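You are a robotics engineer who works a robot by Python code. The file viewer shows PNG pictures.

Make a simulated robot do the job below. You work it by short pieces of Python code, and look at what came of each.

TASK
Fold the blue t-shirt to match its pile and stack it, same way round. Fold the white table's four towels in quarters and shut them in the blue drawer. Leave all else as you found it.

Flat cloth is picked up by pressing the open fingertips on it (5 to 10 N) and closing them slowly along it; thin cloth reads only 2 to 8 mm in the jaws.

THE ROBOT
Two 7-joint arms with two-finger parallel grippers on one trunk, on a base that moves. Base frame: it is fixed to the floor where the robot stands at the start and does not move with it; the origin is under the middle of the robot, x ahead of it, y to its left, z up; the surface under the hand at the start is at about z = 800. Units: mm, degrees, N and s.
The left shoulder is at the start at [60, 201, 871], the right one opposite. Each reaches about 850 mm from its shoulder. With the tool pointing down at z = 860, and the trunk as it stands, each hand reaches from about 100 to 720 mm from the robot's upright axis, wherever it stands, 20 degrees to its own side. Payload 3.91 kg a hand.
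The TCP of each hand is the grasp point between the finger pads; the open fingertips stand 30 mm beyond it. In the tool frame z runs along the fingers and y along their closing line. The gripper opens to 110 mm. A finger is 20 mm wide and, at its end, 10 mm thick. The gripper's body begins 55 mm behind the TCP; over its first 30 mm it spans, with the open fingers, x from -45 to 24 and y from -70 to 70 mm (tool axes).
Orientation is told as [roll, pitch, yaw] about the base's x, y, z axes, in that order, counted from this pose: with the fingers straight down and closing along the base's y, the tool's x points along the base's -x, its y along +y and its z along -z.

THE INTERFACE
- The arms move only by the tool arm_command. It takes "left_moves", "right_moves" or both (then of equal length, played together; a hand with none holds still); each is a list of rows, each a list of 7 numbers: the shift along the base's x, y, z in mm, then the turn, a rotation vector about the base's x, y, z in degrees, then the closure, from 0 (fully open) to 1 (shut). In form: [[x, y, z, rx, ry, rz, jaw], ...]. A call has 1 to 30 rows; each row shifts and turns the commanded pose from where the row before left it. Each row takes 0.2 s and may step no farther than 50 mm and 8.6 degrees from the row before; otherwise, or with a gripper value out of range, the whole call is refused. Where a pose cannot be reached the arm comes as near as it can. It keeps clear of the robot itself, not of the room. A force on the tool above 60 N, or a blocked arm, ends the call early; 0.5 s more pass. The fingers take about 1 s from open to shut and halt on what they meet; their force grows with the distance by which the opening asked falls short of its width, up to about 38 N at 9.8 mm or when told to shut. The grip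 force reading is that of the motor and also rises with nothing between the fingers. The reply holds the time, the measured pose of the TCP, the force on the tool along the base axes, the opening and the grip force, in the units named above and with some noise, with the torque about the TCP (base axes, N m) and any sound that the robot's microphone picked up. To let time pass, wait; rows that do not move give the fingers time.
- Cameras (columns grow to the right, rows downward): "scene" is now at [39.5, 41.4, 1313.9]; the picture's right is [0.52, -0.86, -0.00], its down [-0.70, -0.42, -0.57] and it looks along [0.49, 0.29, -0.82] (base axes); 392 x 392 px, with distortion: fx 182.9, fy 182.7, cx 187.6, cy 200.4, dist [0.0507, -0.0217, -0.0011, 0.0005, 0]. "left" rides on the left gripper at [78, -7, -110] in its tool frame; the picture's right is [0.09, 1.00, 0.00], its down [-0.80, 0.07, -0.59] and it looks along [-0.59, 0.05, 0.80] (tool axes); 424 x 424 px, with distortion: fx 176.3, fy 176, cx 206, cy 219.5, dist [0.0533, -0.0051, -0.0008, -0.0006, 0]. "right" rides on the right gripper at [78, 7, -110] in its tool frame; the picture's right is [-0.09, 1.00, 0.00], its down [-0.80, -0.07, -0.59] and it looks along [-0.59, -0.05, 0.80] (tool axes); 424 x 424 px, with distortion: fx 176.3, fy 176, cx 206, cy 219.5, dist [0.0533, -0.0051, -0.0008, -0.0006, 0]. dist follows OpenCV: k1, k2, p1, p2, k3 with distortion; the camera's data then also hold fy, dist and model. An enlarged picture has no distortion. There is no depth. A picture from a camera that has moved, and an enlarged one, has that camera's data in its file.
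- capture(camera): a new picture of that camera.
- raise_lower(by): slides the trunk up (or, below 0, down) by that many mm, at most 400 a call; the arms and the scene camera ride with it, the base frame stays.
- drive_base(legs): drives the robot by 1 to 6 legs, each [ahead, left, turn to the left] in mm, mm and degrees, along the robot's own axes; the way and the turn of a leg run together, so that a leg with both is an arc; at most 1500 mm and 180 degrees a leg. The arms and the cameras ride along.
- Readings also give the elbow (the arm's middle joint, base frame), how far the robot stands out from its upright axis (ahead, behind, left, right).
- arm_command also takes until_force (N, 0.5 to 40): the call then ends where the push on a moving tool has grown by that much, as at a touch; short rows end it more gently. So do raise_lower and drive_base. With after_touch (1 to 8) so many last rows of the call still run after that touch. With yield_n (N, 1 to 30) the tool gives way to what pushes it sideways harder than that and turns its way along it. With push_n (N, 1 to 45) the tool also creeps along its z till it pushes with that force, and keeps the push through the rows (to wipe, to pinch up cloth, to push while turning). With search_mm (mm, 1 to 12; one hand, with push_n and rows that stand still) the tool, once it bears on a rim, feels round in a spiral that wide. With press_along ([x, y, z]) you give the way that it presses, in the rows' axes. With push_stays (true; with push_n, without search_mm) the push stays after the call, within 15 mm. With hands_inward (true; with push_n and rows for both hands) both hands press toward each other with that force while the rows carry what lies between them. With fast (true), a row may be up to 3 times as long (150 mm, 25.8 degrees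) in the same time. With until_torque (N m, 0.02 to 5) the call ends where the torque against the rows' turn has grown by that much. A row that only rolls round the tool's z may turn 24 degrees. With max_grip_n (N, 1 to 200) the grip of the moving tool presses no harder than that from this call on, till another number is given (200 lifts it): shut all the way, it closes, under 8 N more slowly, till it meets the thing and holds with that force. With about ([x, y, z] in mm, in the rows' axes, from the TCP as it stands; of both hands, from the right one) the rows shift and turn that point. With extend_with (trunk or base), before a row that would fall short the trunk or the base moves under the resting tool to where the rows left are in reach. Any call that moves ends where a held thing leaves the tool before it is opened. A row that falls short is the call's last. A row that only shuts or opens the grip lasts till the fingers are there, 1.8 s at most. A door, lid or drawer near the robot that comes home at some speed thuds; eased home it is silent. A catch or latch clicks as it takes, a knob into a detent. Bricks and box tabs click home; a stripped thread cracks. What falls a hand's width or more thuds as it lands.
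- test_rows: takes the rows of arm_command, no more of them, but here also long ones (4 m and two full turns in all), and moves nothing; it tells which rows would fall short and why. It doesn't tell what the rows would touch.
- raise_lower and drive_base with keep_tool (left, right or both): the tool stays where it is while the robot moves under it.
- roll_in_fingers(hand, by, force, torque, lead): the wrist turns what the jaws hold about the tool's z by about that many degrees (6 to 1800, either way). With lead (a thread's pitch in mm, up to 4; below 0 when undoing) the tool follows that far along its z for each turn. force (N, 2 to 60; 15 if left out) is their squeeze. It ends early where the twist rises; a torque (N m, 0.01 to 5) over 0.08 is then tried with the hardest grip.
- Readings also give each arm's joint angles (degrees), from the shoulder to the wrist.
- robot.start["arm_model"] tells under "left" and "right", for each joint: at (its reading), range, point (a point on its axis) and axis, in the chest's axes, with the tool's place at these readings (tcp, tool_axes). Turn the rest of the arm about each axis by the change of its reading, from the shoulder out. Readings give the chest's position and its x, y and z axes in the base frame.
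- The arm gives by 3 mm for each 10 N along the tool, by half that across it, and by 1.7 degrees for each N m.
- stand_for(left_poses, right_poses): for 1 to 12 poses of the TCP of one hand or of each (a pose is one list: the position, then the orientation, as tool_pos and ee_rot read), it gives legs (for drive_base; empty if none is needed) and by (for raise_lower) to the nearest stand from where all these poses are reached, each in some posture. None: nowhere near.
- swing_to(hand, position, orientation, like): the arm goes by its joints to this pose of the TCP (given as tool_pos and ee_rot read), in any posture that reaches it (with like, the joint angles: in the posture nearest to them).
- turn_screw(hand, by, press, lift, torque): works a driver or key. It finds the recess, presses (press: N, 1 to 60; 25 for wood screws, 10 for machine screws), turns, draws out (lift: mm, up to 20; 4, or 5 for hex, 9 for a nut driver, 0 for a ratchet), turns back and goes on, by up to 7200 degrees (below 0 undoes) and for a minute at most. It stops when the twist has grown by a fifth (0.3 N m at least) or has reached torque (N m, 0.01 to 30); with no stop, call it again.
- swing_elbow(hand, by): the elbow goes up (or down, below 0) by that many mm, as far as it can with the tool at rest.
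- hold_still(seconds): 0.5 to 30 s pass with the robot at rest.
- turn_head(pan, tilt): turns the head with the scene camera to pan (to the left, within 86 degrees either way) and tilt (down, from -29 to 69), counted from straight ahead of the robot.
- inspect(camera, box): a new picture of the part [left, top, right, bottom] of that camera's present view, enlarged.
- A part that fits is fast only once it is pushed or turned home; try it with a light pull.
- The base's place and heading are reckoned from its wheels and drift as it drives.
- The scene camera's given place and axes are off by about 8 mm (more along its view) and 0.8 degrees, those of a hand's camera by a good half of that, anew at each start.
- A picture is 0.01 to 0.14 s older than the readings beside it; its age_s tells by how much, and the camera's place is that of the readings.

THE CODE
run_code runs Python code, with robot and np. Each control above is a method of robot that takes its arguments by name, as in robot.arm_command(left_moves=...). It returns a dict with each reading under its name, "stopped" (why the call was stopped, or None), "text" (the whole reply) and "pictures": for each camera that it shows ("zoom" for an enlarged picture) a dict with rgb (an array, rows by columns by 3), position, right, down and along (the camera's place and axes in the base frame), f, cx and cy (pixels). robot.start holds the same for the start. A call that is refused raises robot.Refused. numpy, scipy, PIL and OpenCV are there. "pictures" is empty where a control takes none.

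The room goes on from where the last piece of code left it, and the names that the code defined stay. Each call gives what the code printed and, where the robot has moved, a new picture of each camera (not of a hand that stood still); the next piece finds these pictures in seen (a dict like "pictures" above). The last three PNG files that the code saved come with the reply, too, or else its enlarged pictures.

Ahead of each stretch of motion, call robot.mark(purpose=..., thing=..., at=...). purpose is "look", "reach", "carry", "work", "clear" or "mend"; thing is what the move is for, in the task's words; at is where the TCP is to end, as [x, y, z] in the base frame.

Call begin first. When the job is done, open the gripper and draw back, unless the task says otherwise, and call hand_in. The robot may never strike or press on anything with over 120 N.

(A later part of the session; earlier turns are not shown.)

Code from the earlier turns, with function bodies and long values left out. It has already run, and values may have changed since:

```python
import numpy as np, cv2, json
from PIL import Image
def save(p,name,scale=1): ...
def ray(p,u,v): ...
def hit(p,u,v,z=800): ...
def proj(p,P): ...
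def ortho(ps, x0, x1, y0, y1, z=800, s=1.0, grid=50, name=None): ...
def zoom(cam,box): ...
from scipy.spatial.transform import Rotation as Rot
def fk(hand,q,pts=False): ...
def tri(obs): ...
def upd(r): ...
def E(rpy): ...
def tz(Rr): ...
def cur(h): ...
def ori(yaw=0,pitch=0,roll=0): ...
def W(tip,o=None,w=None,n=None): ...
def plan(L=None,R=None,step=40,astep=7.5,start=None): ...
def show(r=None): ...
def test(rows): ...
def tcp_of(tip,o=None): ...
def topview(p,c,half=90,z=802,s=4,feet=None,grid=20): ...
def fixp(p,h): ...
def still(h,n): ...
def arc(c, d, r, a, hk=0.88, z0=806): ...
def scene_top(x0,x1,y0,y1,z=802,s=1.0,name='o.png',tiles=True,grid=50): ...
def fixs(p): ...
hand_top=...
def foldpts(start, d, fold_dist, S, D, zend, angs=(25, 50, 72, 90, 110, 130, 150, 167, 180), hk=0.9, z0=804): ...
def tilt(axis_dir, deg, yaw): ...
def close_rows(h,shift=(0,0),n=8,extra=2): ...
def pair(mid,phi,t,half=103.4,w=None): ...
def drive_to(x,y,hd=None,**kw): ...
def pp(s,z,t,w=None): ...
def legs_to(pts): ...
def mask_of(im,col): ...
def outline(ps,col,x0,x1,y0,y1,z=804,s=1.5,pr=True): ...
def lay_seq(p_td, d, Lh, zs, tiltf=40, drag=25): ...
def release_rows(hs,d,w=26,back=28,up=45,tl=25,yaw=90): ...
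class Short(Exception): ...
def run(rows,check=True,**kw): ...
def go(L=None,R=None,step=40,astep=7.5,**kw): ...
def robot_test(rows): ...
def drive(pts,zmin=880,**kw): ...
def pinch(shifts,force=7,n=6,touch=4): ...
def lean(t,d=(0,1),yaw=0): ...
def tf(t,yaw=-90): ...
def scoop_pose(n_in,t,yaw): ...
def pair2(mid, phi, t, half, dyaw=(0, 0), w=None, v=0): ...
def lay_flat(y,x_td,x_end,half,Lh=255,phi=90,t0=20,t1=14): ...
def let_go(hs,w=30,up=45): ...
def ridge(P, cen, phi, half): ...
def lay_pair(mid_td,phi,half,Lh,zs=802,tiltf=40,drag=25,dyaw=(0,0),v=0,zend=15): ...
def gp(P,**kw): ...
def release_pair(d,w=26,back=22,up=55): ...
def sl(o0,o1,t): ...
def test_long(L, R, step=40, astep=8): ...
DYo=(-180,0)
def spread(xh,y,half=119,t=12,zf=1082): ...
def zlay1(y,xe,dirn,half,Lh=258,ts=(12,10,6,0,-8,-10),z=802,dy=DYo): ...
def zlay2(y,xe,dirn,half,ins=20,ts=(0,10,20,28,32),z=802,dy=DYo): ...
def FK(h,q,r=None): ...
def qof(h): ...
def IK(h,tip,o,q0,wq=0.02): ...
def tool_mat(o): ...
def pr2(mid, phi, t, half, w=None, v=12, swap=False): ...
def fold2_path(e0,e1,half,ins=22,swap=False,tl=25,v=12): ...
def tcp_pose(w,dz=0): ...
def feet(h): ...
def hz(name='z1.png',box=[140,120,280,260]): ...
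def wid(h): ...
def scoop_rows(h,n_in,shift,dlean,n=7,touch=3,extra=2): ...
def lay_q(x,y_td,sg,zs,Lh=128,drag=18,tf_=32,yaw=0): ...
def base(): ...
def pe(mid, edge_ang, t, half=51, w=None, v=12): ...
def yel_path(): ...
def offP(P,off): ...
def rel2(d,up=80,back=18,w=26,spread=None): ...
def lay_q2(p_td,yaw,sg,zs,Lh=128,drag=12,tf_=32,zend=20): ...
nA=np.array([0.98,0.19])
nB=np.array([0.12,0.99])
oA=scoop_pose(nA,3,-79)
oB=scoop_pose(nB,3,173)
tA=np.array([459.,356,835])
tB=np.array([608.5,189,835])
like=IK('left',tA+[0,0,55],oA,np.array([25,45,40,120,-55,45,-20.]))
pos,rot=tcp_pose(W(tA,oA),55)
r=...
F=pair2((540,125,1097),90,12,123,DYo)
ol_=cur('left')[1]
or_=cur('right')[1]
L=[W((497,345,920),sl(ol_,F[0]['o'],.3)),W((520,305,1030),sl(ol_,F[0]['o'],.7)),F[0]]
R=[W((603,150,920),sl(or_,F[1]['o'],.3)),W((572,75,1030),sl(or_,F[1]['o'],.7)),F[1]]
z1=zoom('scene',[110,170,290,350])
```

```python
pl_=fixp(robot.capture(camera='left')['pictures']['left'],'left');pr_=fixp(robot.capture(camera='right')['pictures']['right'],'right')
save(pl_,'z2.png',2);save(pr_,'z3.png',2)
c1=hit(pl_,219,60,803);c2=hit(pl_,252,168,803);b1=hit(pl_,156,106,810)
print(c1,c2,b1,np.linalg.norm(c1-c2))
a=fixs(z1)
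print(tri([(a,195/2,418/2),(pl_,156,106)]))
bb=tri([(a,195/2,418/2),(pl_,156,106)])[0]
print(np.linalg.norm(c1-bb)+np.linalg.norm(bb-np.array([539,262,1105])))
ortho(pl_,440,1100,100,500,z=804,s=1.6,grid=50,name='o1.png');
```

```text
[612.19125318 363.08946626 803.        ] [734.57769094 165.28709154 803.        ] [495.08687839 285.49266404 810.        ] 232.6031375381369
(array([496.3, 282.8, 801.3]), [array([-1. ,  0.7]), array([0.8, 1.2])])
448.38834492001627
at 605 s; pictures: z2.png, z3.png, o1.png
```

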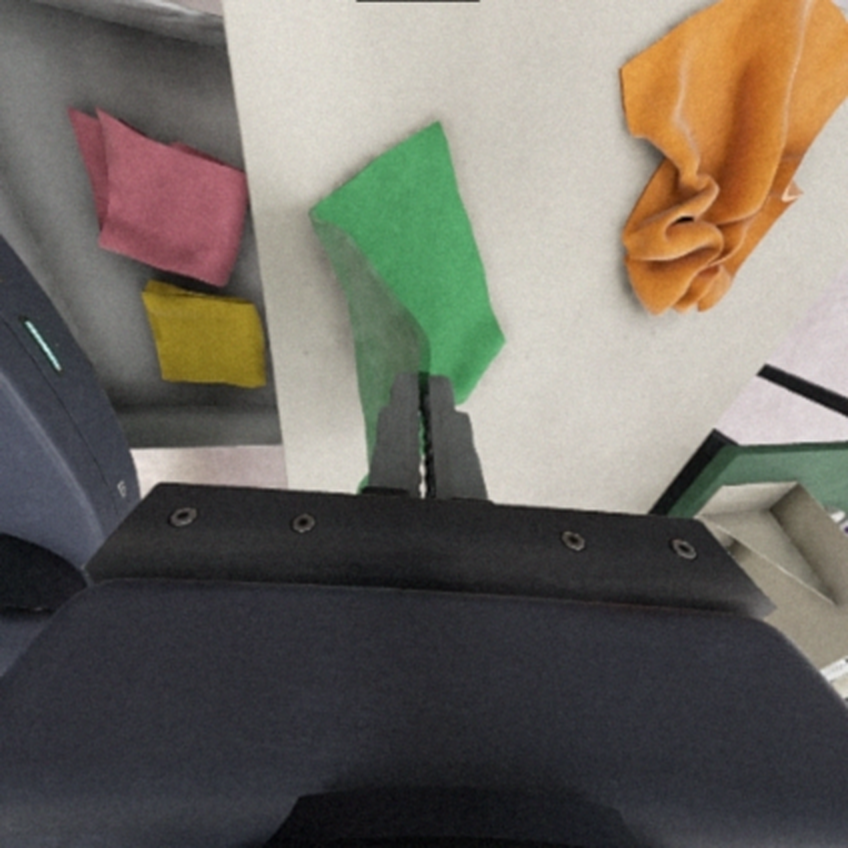

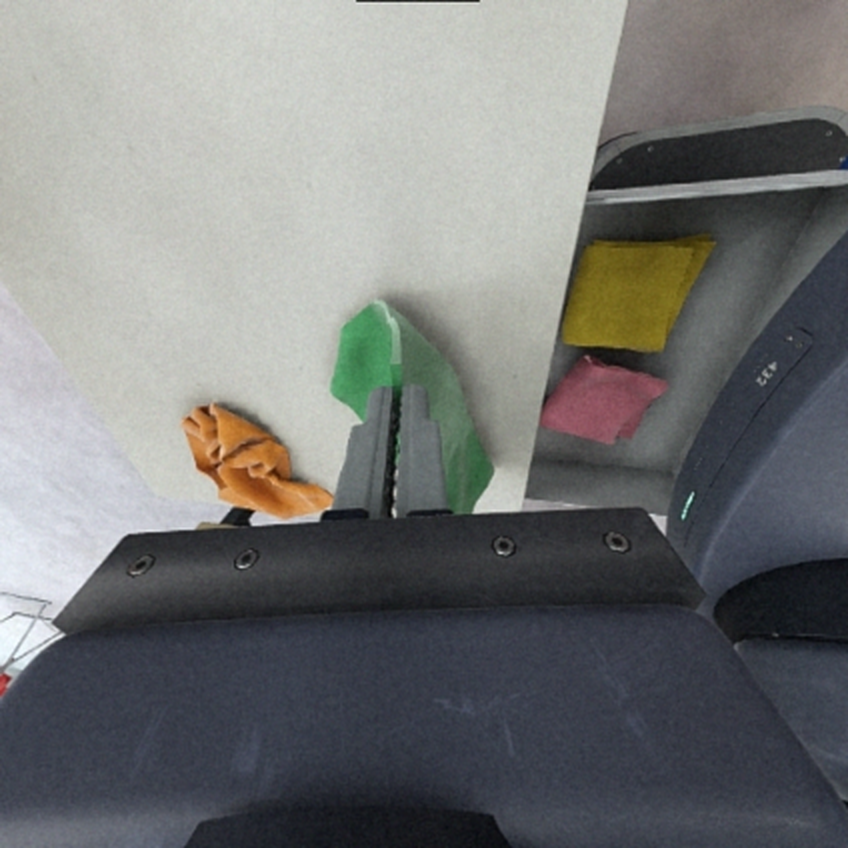

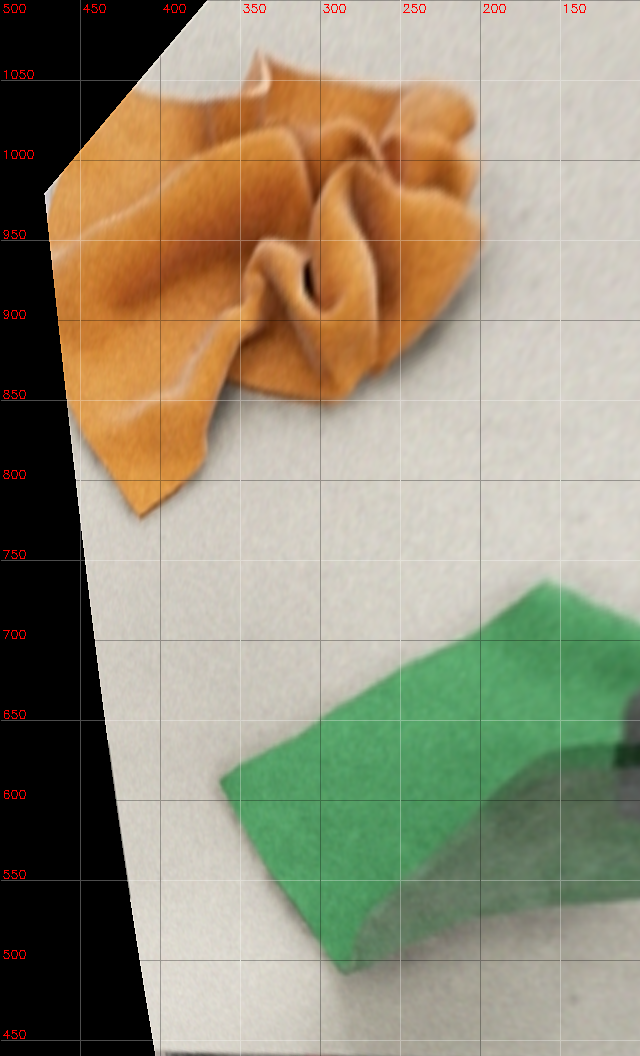

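```python
def PP(prof,y,half): 
    P=[pair2((x,y,z),90,t,half,DYo) for x,z,t in prof];return [p[0] for p in P],[p[1] for p in P]
Lh=438
prof=[(540,802+Lh+28,24),(518,802+Lh-3,22),(555,802+Lh-16,20),(520+.28*Lh,802+.78*Lh,14),(520+.48*Lh,802+.6*Lh,8),(520+.6*Lh,802+.47*Lh,4),
      (742,1005,6),(680,990,10),(610,945,15),(560,885,20),(530,816,22)]
print(test_long(*PP(prof,125,128))[:600])
go(*PP([(540,1180,18),prof[0]],125,127),step=30,astep=6)
z1=zoom('scene',[110,170,290,350]);save(z1,'z1.png',2)
```

```text
every row is in reach
t 606.7 stopped: None base [135.1, 136.3, 0.0]
  left tip [ 540.   252.  1268.2] rot [23.9, 0.2, -90.4] F [-0.6, 1.3, 0.0] w 2.5 g 35.8 q [14, 3, 55, 98, -34, 76, -47]
  right tip [ 539.9   -2.2 1267.8] rot [-24.0, -0.1, 89.9] F [0.4, -0.1, -0.9] w 2.5 g 38.6 q [-23, -1, 11, 99, -30, 74, -53]
at 607 s; pictures: scene, right, left, z1.png
```

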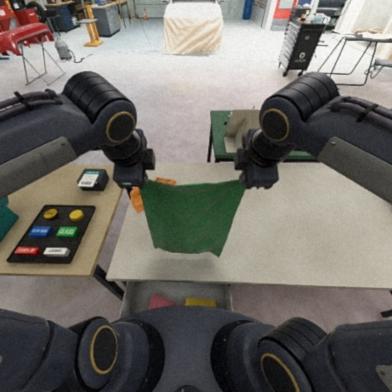

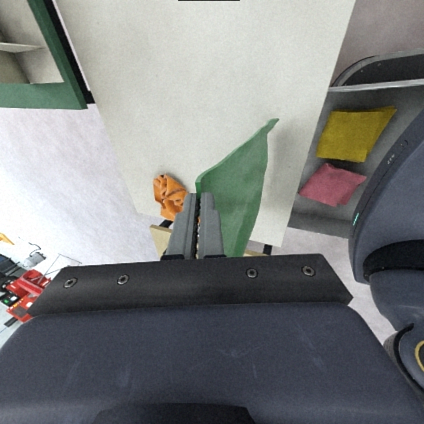

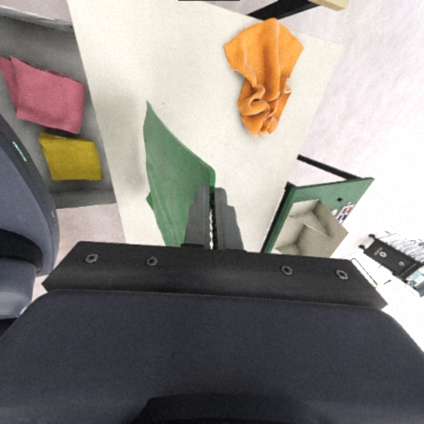

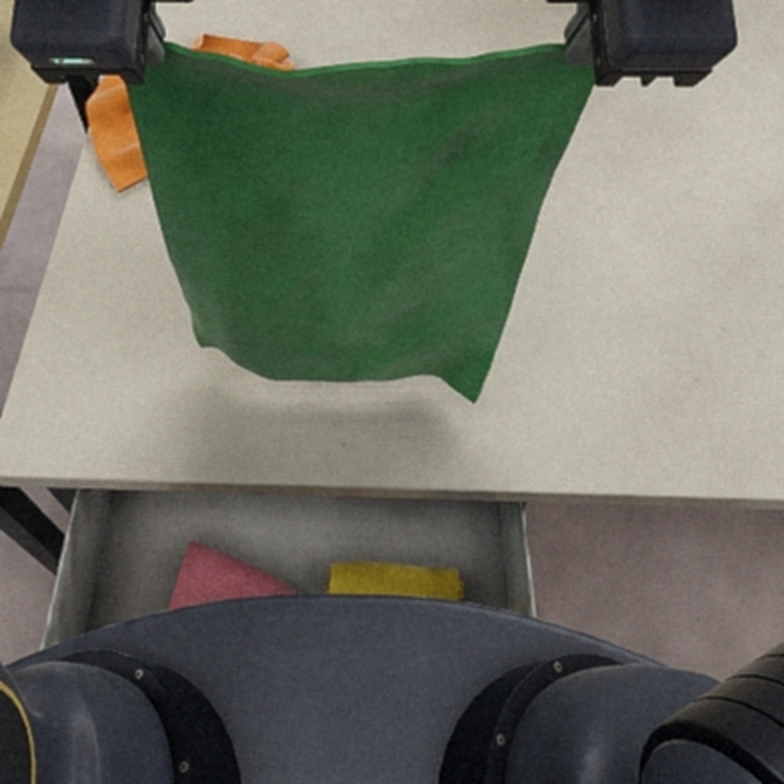

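```python
pl_=fixp(robot.capture(camera='left')['pictures']['left'],'left');pr_=fixp(robot.capture(camera='right')['pictures']['right'],'right')
a=fixs(z1)
print(tri([(a,203/2,346/2),(pl_,147,100)]),tri([(a,475/2,402/2),(pr_,278,119)]))
```

```text
(array([570. , 284. , 803.8]), [array([-1.7,  1.3]), array([1.2, 1.6])]) (array([521. ,   3.8, 795.4]), [array([-2.5, -2.6]), array([ 2.3, -2.2])])
at 610 s; pictures: none, as the robot has not moved
```

```python
robot.mark(purpose='work',thing='green towel: lay the lower half',at=[775,125,1040])
Lh=442
prof=[(500,802+Lh+12,22),(512,802+Lh-8,22),(555,802+Lh-24,20),(520+.28*Lh,802+.78*Lh,14),(520+.46*Lh,802+.62*Lh,8),(520+.59*Lh,802+.48*Lh,4)]
go(*PP(prof,122,129),step=30,astep=6)
scene_top(450,900,-80,340,z=803,s=2)
pl_=fixp(robot.capture(camera='left')['pictures']['left'],'left');pr_=fixp(robot.capture(camera='right')['pictures']['right'],'right')
hand_top((600,230),(600,20),half=130,z=803,s=2.3)
z1=zoom('scene',[120,150,280,310]);save(z1,'z1.png',2)
```

```text
t 613.6 stopped: None base [135.1, 136.3, 0.0]
  left tip [ 780.2  251.2 1014.1] rot [4.4, -0.1, -90.0] F [-0.4, 0.0, 0.2] w 2.5 g 35.3 q [4, 63, 39, 53, -56, 80, -59]
  right tip [ 780.1   -7.  1014.1] rot [-4.3, 0.0, 90.1] F [0.4, 0.7, -0.4] w 2.5 g 37.6 q [-7, 56, 4, 55, -26, 70, -73]
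at 615 s; pictures: scene, right, left, o.png, o1.png, z1.png
```

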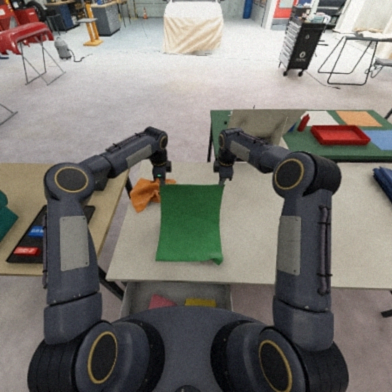

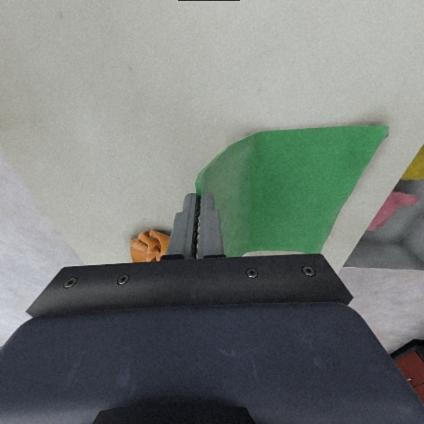

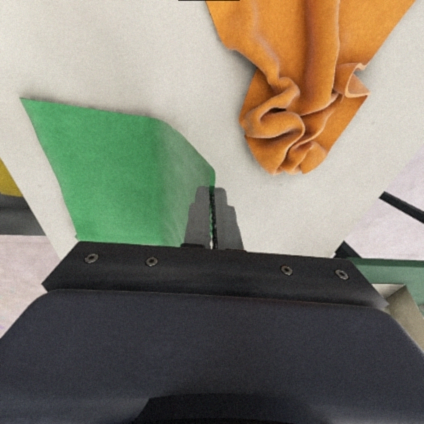

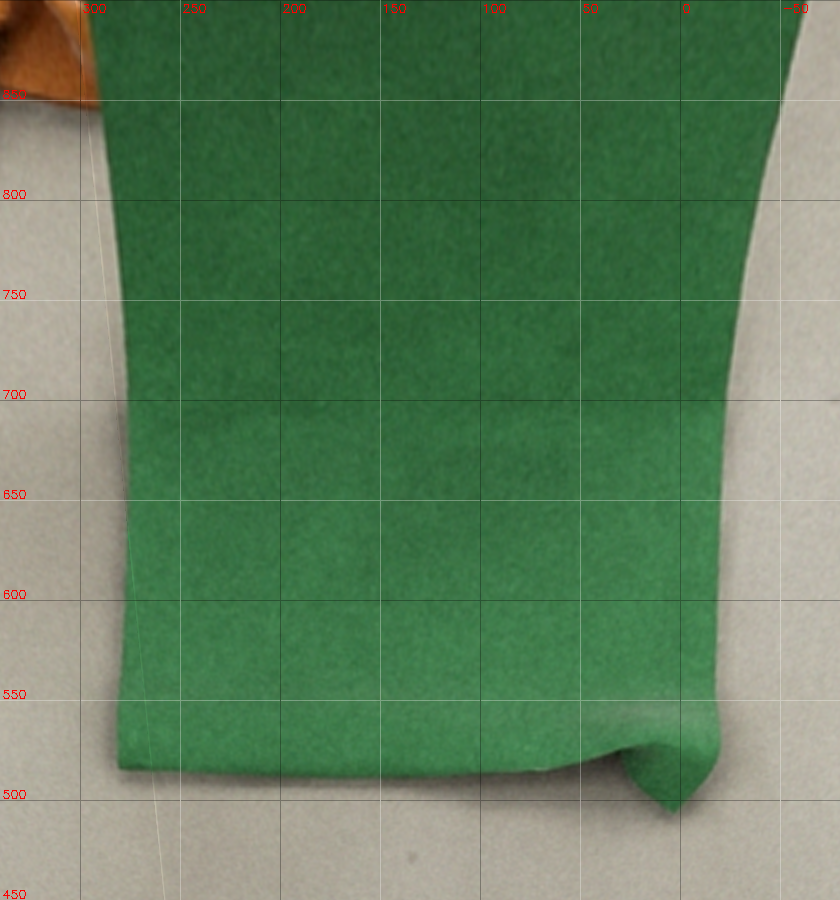

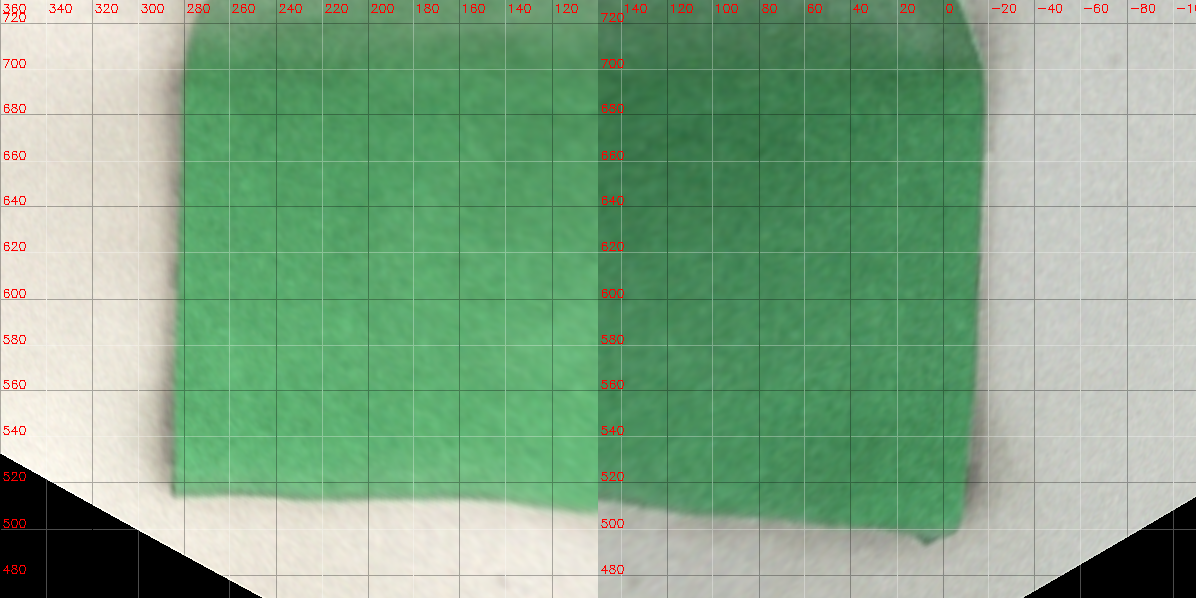

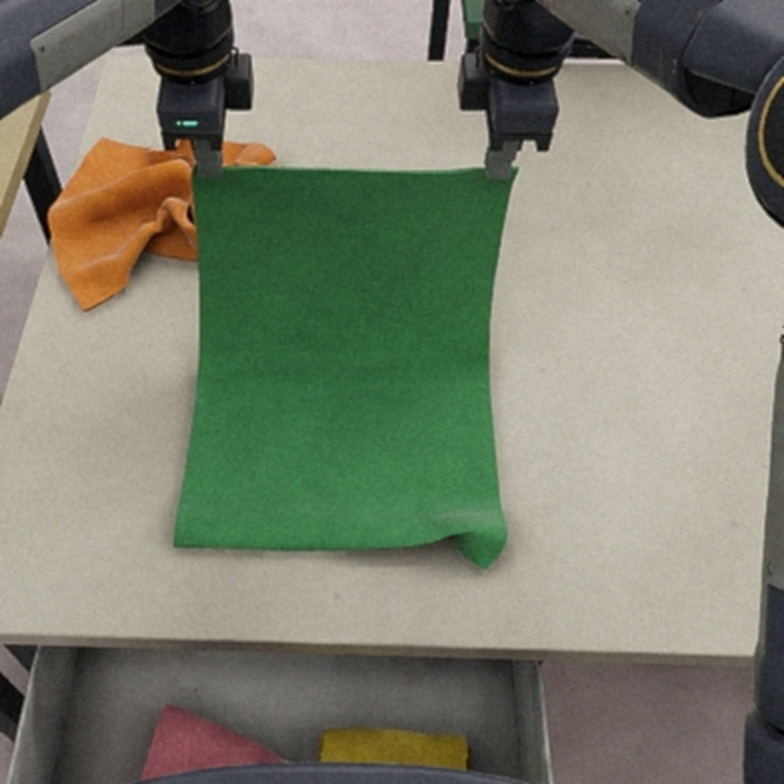

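```python
z1=zoom('scene',[145,240,190,285]);z2=zoom('scene',[190,240,235,285])
Image.fromarray(np.hstack([z1['rgb'],z2['rgb']]).astype(np.uint8)).resize((1176,588)).save('z1.png')
zl=zoom('left',[0,70,75,145]);zr=zoom('right',[335,95,410,170])
Image.fromarray(np.hstack([zl['rgb'],zr['rgb']]).astype(np.uint8)).resize((1272,636)).save('z2.png')
```

```text
at 615 s; pictures: z1.png, z2.png
```

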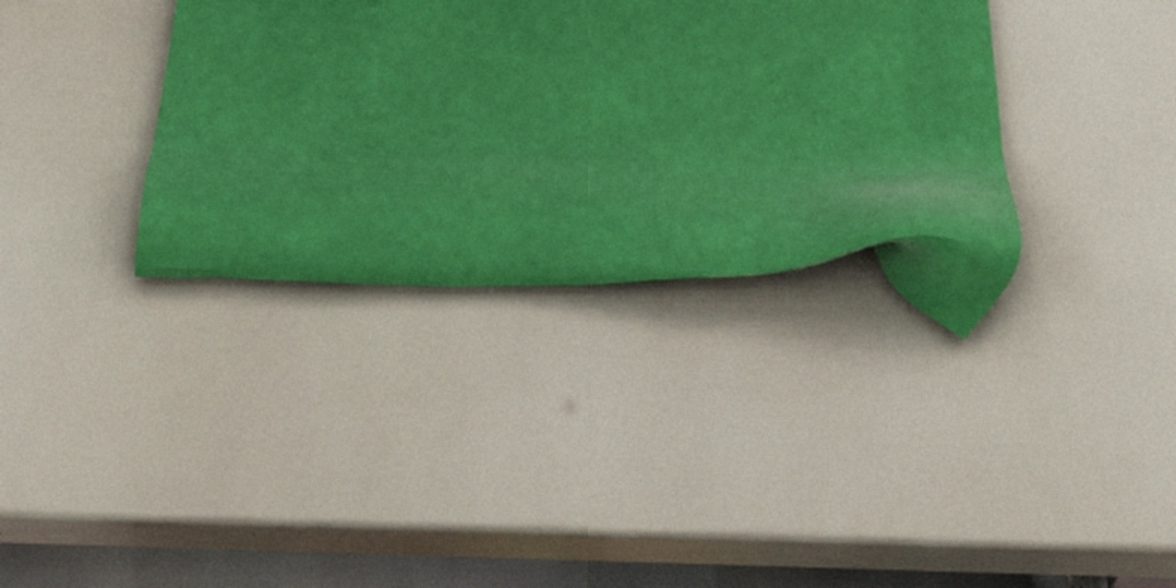

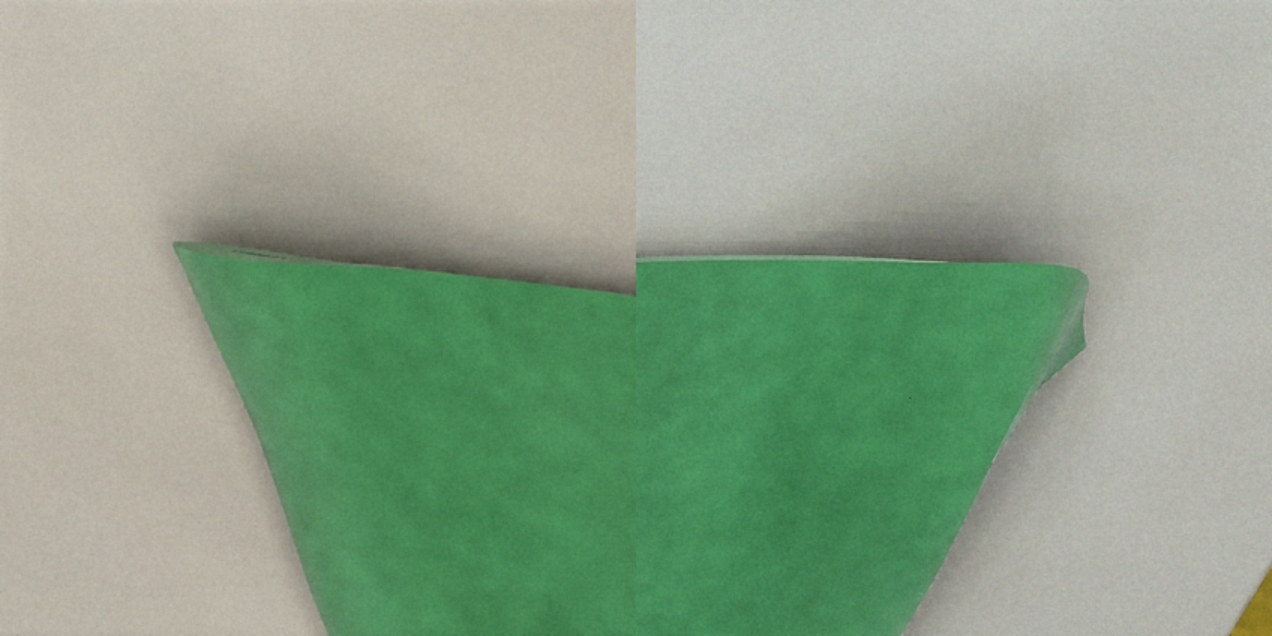

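```python
robot.mark(purpose='mend',thing='green towel: free the tucked edge',at=[500,122,1315])
prof=[(700,1110,10),(610,1205,18),(545,1265,22),(505,1292,24)]
go(*PP(prof,122,130),step=35,astep=6)
z1=zoom('scene',[110,170,290,350]);save(z1,'z1.png',2)
zl=zoom('left',[90,50,250,210]);zr=zoom('right',[170,60,330,220])
Image.fromarray(np.hstack([zl['rgb'],zr['rgb']]).astype(np.uint8)).resize((1272,636)).save('z2.png')
```

```text
t 618.2 stopped: None base [135.1, 136.3, 0.0]
  left tip [ 505.4  251.1 1291.9] rot [23.7, -0.1, -89.9] F [-0.6, 0.9, 0.2] w 2.5 g 34.7 q [17, -4, 57, 98, -27, 79, -50]
  right tip [ 505.1   -8.2 1291.6] rot [-23.7, -0.1, 90.1] F [0.4, 0.5, -1.0] w 2.5 g 37.7 q [-24, -6, 13, 99, -29, 80, -53]
at 619 s; pictures: scene, right, left, z1.png, z2.png
```

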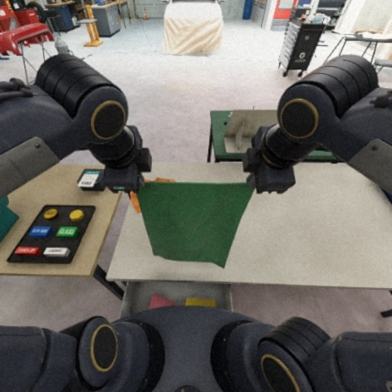

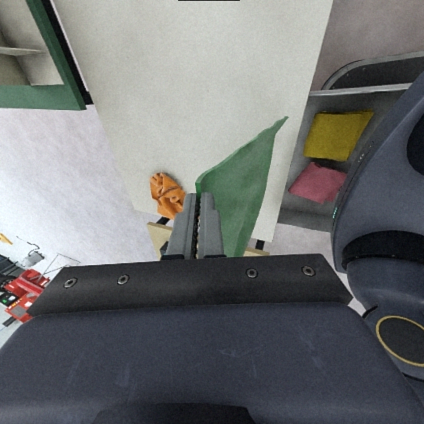

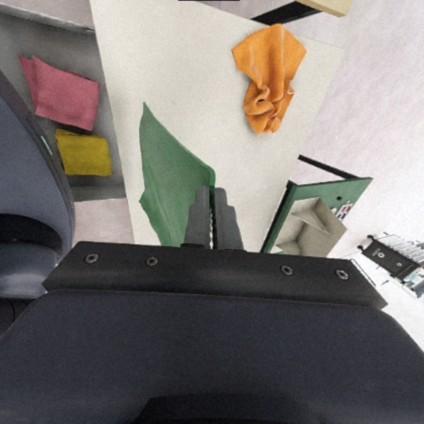

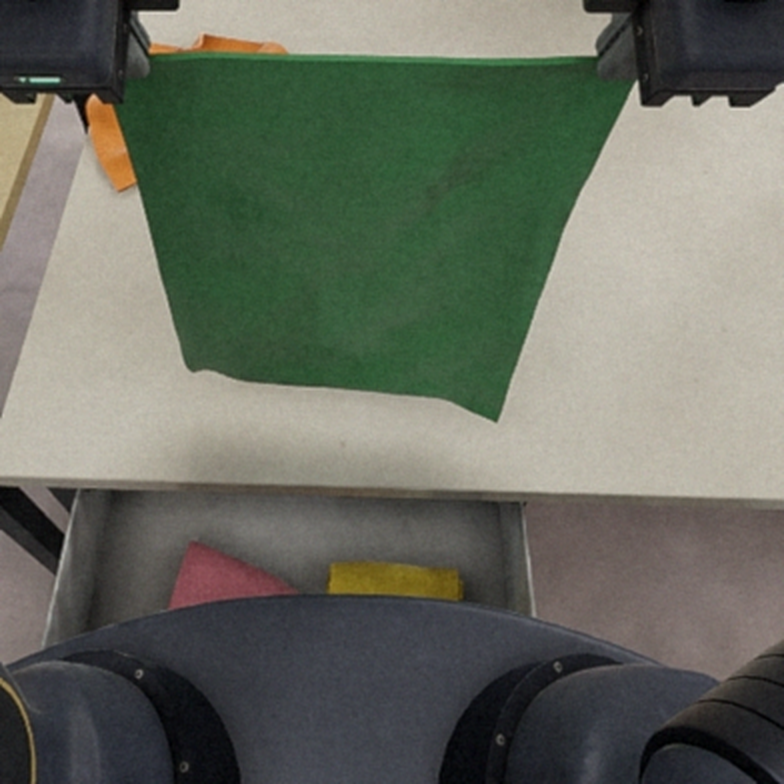

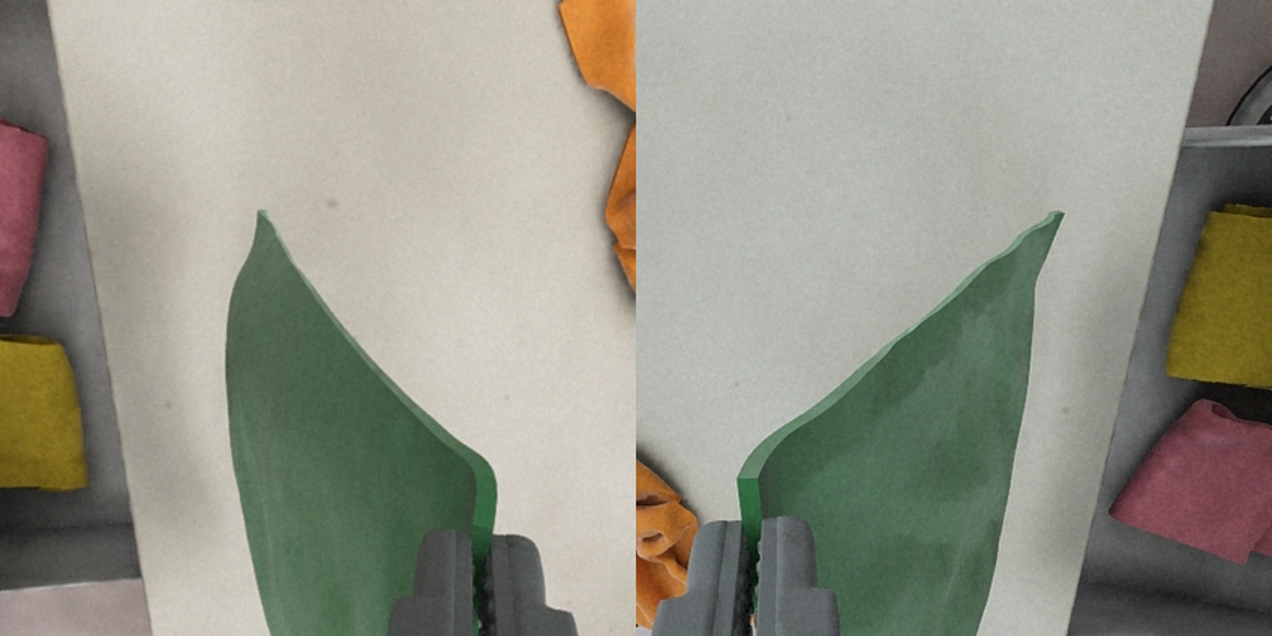

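```python
a=fixs(z1)
for z in (800,820,840,860,880):
    p1=hit(a,190/2,370/2,z);p2=hit(a,497/2,421/2,z);print(z,p1.round(),p2.round(),np.linalg.norm(p1-p2).round())
bl=fixp(zl,'left');br=fixp(zr,'right')
print(tri([(a,190/2,370/2),(bl,262/1.5,211/1.5)]),tri([(a,497/2,421/2),(br,(1060-636)/1.5,213/1.5)]))
```

```text
800 [548. 292. 800.] [494. -20. 800.] 316.0
820 [539. 288. 820.] [487. -16. 820.] 309.0
840 [530. 284. 840.] [479. -12. 840.] 301.0
860 [522. 281. 860.] [472.  -8. 860.] 293.0
880 [513. 277. 880.] [464.  -4. 880.] 285.0
(array([548. , 282.6, 818.5]), [array([ 3.4, -3.8]), array([-7.9, -7.9])]) (array([490.2, -12. , 822.7]), [array([-2. , -2.2]), array([ 4.9, -4.2])])
at 619 s; pictures: none, as the robot has not moved
```

```python
robot.mark(purpose='work',thing='green towel: lay the lower half',at=[785,122,1050])
prof=[(510,1274,24),(532,1250,23),(570,1228,21),(610,1200,18),(660,1155,14),(730,1088,8),(786,1024,4)]
go(*PP(prof,122,131),step=30,astep=6)
scene_top(450,900,-80,340,z=803,s=2)
hand_top((600,230),(600,20),half=130,z=803,s=2.3)
z1=zoom('scene',[120,150,280,310]);save(z1,'z1.png',2)
```

```text
t 623.4 stopped: None base [135.1, 136.3, 0.0]
  left tip [ 785.6  253.8 1024.2] rot [4.3, 0.2, -90.3] F [-0.2, -0.7, 0.0] w 2.5 g 34.4 q [3, 63, 40, 50, -56, 82, -60]
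  right tip [ 785.7   -8.3 1024.6] rot [-4.6, -0.1, 90.0] F [0.2, 1.5, -0.2] w 2.5 g 37.8 q [-7, 56, 4, 52, -26, 72, -73]
at 625 s; pictures: scene, right, left, o.png, o1.png, z1.png
```

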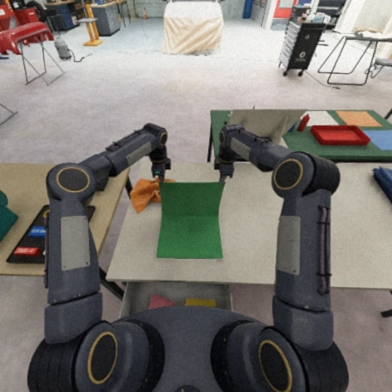

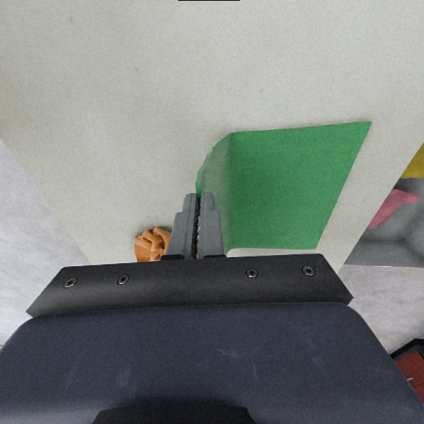

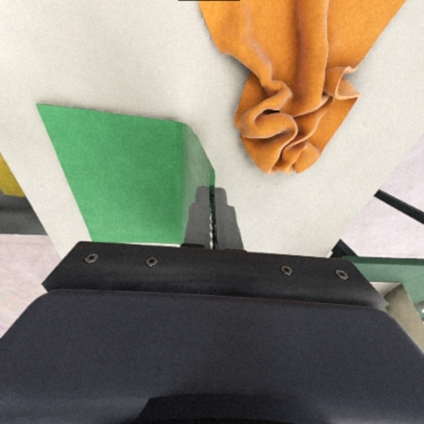

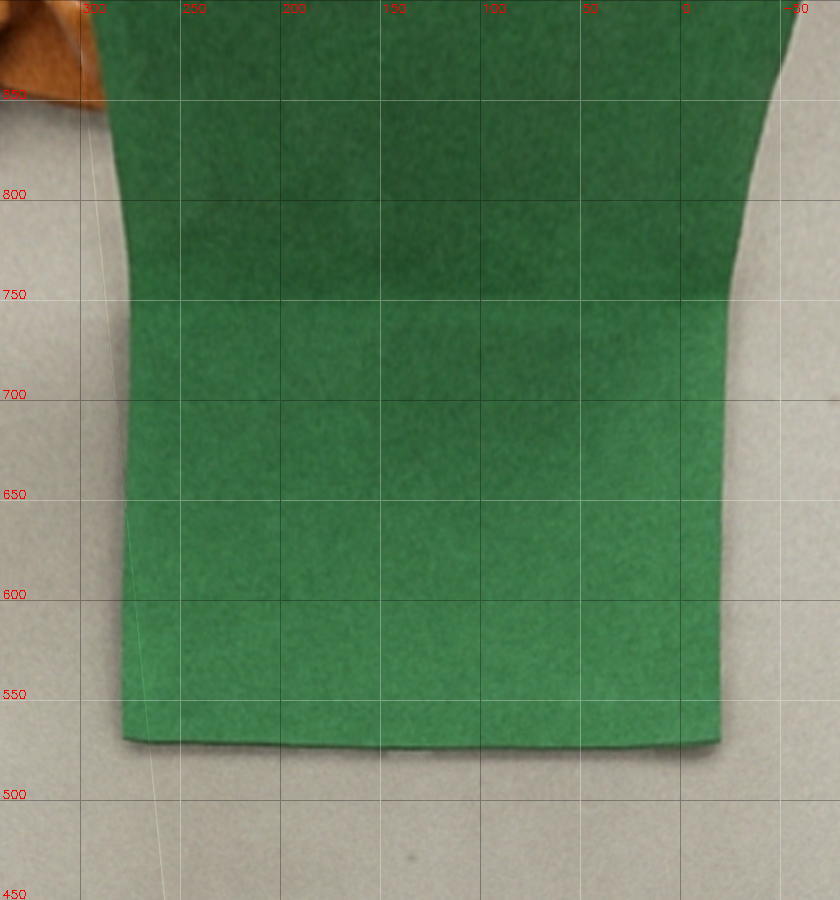

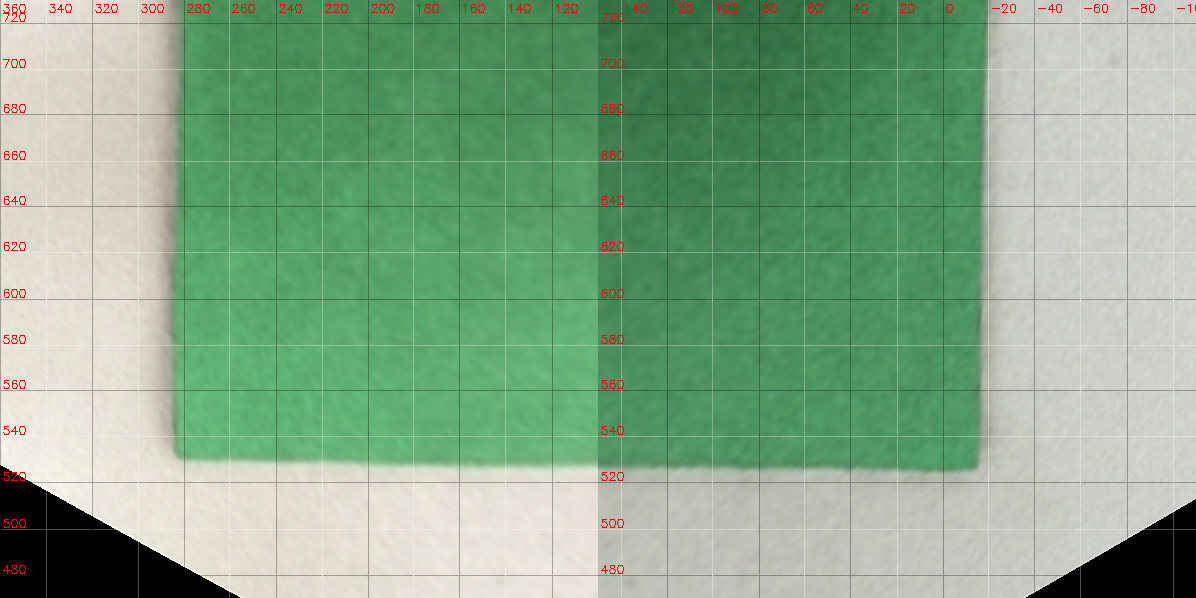

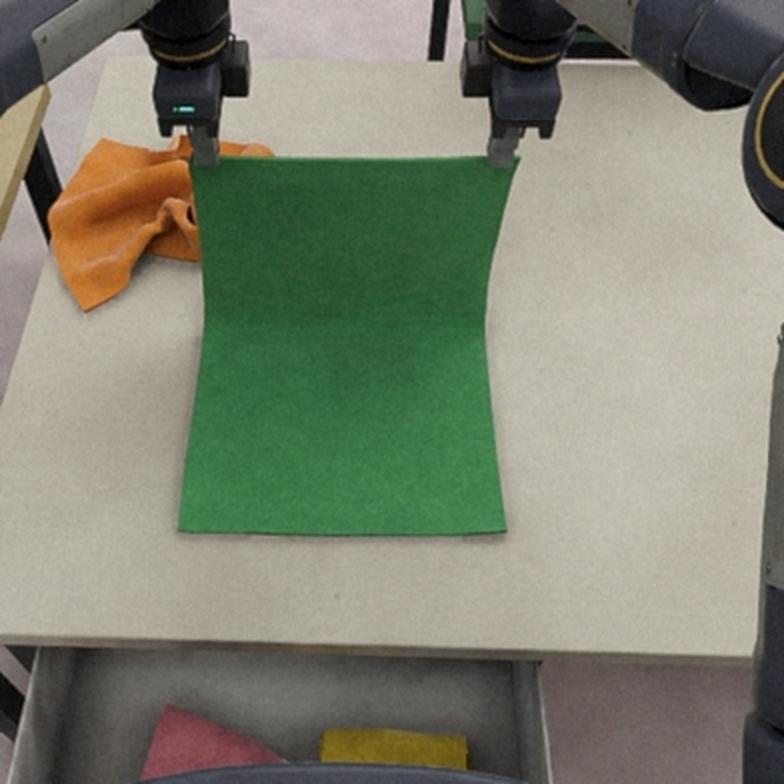

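```python
robot.mark(purpose='work',thing='green towel: first fold',at=[525,142,845])
prof=[(745,1010,7,126),(680,996,11,131),(615,950,15,136),(565,885,19,140),(537,818,22,143)]
P=[pair2((x,y,z),89.4,t,131,DYo) for x,z,t,y in prof]
gp(P,step=28,astep=6)
hand_top((640,230),(640,40),half=140,z=805,s=2.2)
hz('z1.png',[130,110,290,270])
```

```text
t 629.1 stopped: None base [135.1, 136.3, 0.0]
  left tip [538.6 274.1 817.7] rot [21.7, -0.3, -90.4] F [-0.4, 0.8, 1.3] w 2.5 g 34.7 q [18, 61, 24, 128, -130, 48, 28]
  right tip [536.   12.4 817.8] rot [-21.6, 0.0, 89.5] F [0.5, 0.7, 0.1] w 2.5 g 38.3 q [-50, 75, -45, 128, -33, -27, -25]
at 629 s; pictures: scene, right, left, o1.png, z1.png
```

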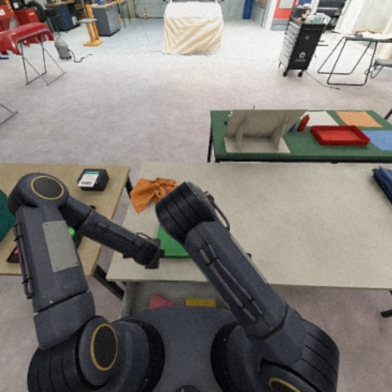

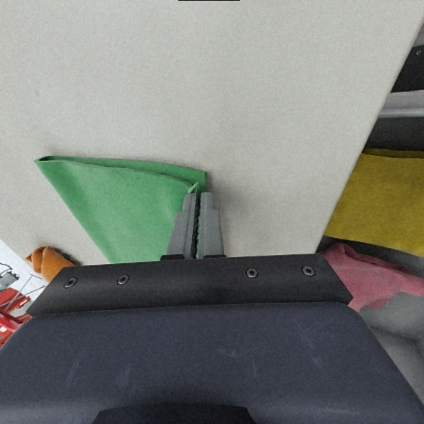

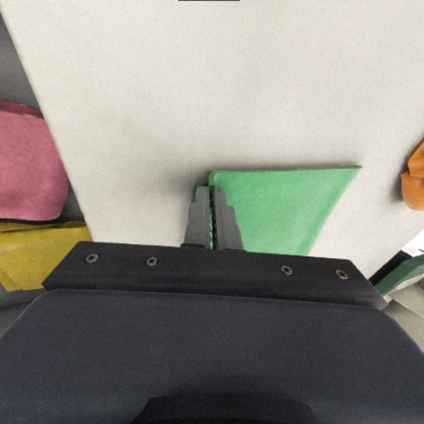

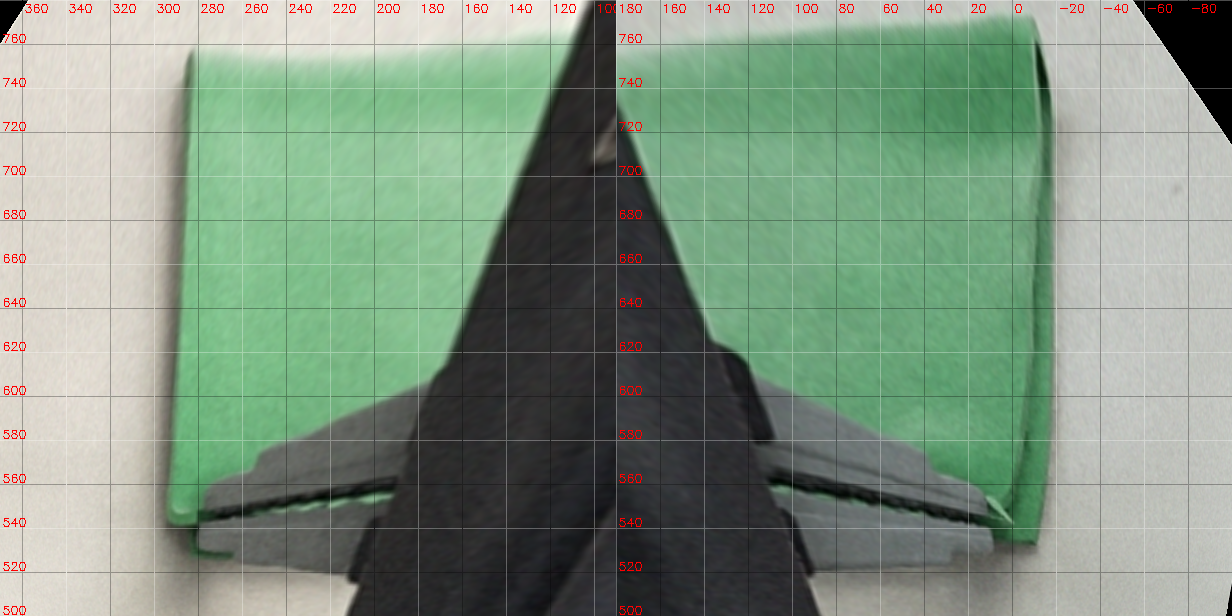

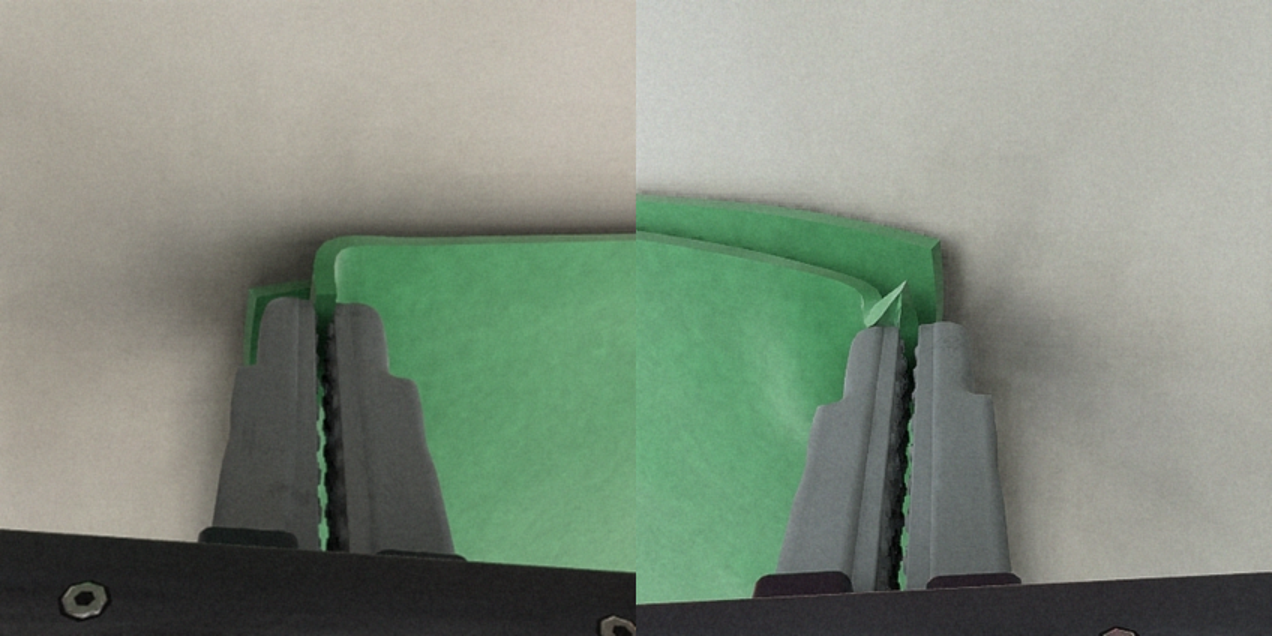

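```python
robot.mark(purpose='clear',thing='green towel',at=[520,140,925])
out={}
for h,dx in (('left',0),('right',2)):
    p,o=cur(h);p=p+[dx,-2,-1];d3=np.array([-1.,0,0]);ax=np.cross([0,0,1.],d3)
    o1=Rot.from_rotvec(-ax*np.radians(5))*o;o2=Rot.from_rotvec(-ax*np.radians(20))*o
    out[h]=[W(p),W(p+[0,0,1.2],None,16),W(p+[0,0,2.4],None,26),W(p+[0,0,3.6],None,26),W(p+d3*10+[0,0,16],o1,26,n=2),W(p+d3*5+[0,0,75],o2,30)]
go(out['left'],out['right'],step=30,astep=7)
hand_top((645,220),(645,50),half=140,z=805,s=2.2)
```

```text
t 631.6 stopped: None base [135.1, 136.3, 0.0]
  left tip [534.  271.9 891.9] rot [1.7, -0.3, -90.3] F [0.0, 0.5, 0.0] w 29.5 g 0.0 q [15, 47, 30, 117, -68, 45, -23]
  right tip [533.5   9.4 891.3] rot [-1.4, 0.5, 89.5] F [0.1, 0.0, -0.6] w 29.5 g 0.1 q [-11, 43, 0, 117, -44, 30, -39]
at 632 s; pictures: scene, right, left, o1.png
```

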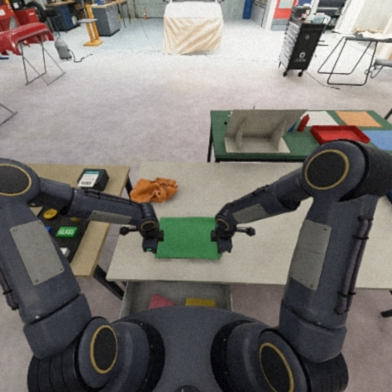

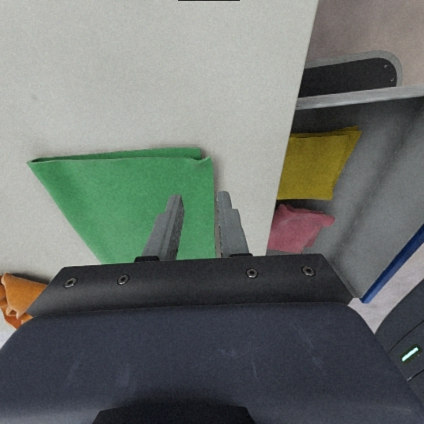

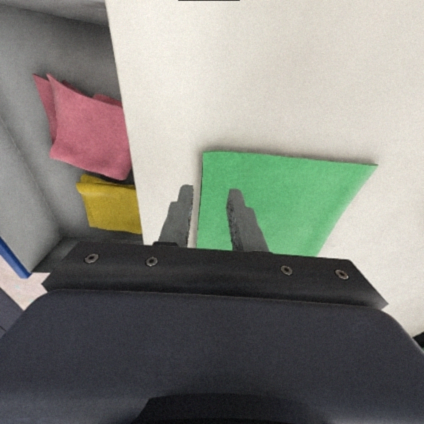

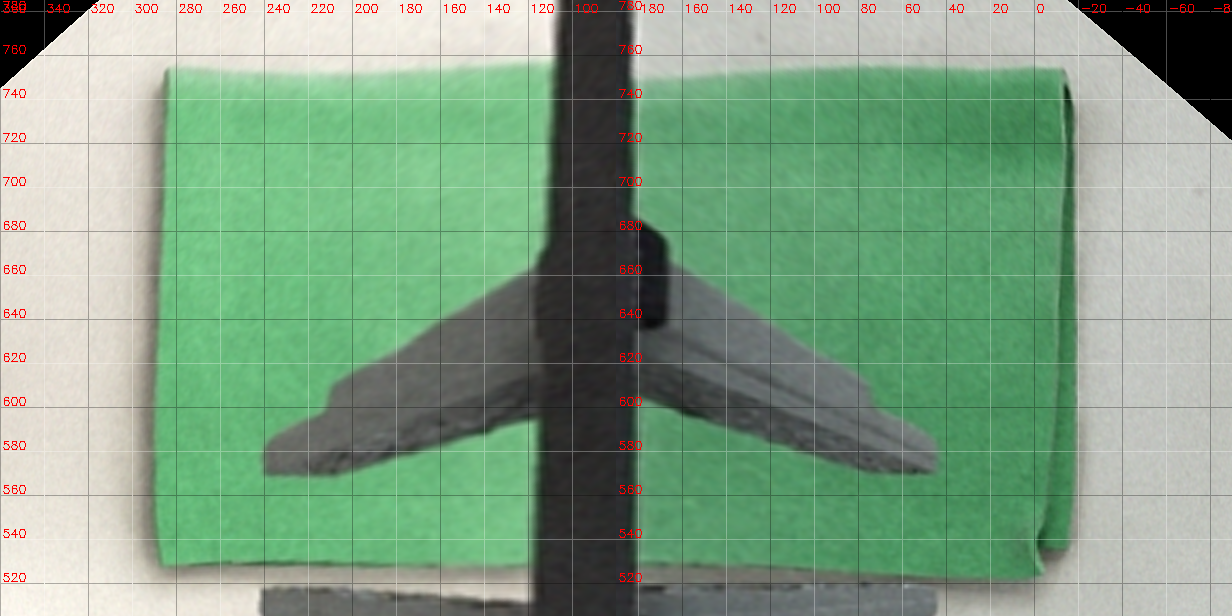

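```python
def pg(xl,xr,yl,yr,z,t,fl,fr,w=None):
    # left hand far, right hand near; t>0: wrists toward +y; fl, fr: fingers lean forward
    ol=tilt((0,1),t,0)*Rot.from_euler('y',-fl,degrees=True)*ori(-180);orr=tilt((0,1),t,0)*Rot.from_euler('y',-fr,degrees=True)*ori(0)
    return [W((xl,yl,z),ol,w),W((xr,yr,z),orr,w)]
def gpath(fl,fr,xl=735,xr=555):
    P=[pg(xl,xr,-8,-8,850,-6,fl,fr,32),pg(xl,xr,-8,-8,806,-6,fl,fr),pg(xl,xr,4,4,806,-12,fl,fr)]
    for y,z,t in [(10,830,-10),(32,868,-6),(62,900,-2),(110,920,4),(165,918,12),(215,892,19),(252,855,24),(272,824,27)]:
        P.append(pg(xl,xr,y,y,z,t,fl,fr))
    return P
for fl,fr in ((0,0),(6,4),(10,6),(14,8)):
    P=gpath(fl,fr);print(fl,fr,test_long([p[0] for p in P],[p[1] for p in P])[:500])
```

```text
0 0 left hand would fall short: row 1, 2, 3, 4 (row 1: joint 4 at its end (1 is at the shoulder); short by 9.0 mm and 2.0 degrees; another posture of the arm reaches the last pose; with extend_with the robot looks for a place from which the rows are in reach)
6 4 every row is in reach
10 6 every row is in reach
14 8 every row is in reach
at 632 s; pictures: scene
```

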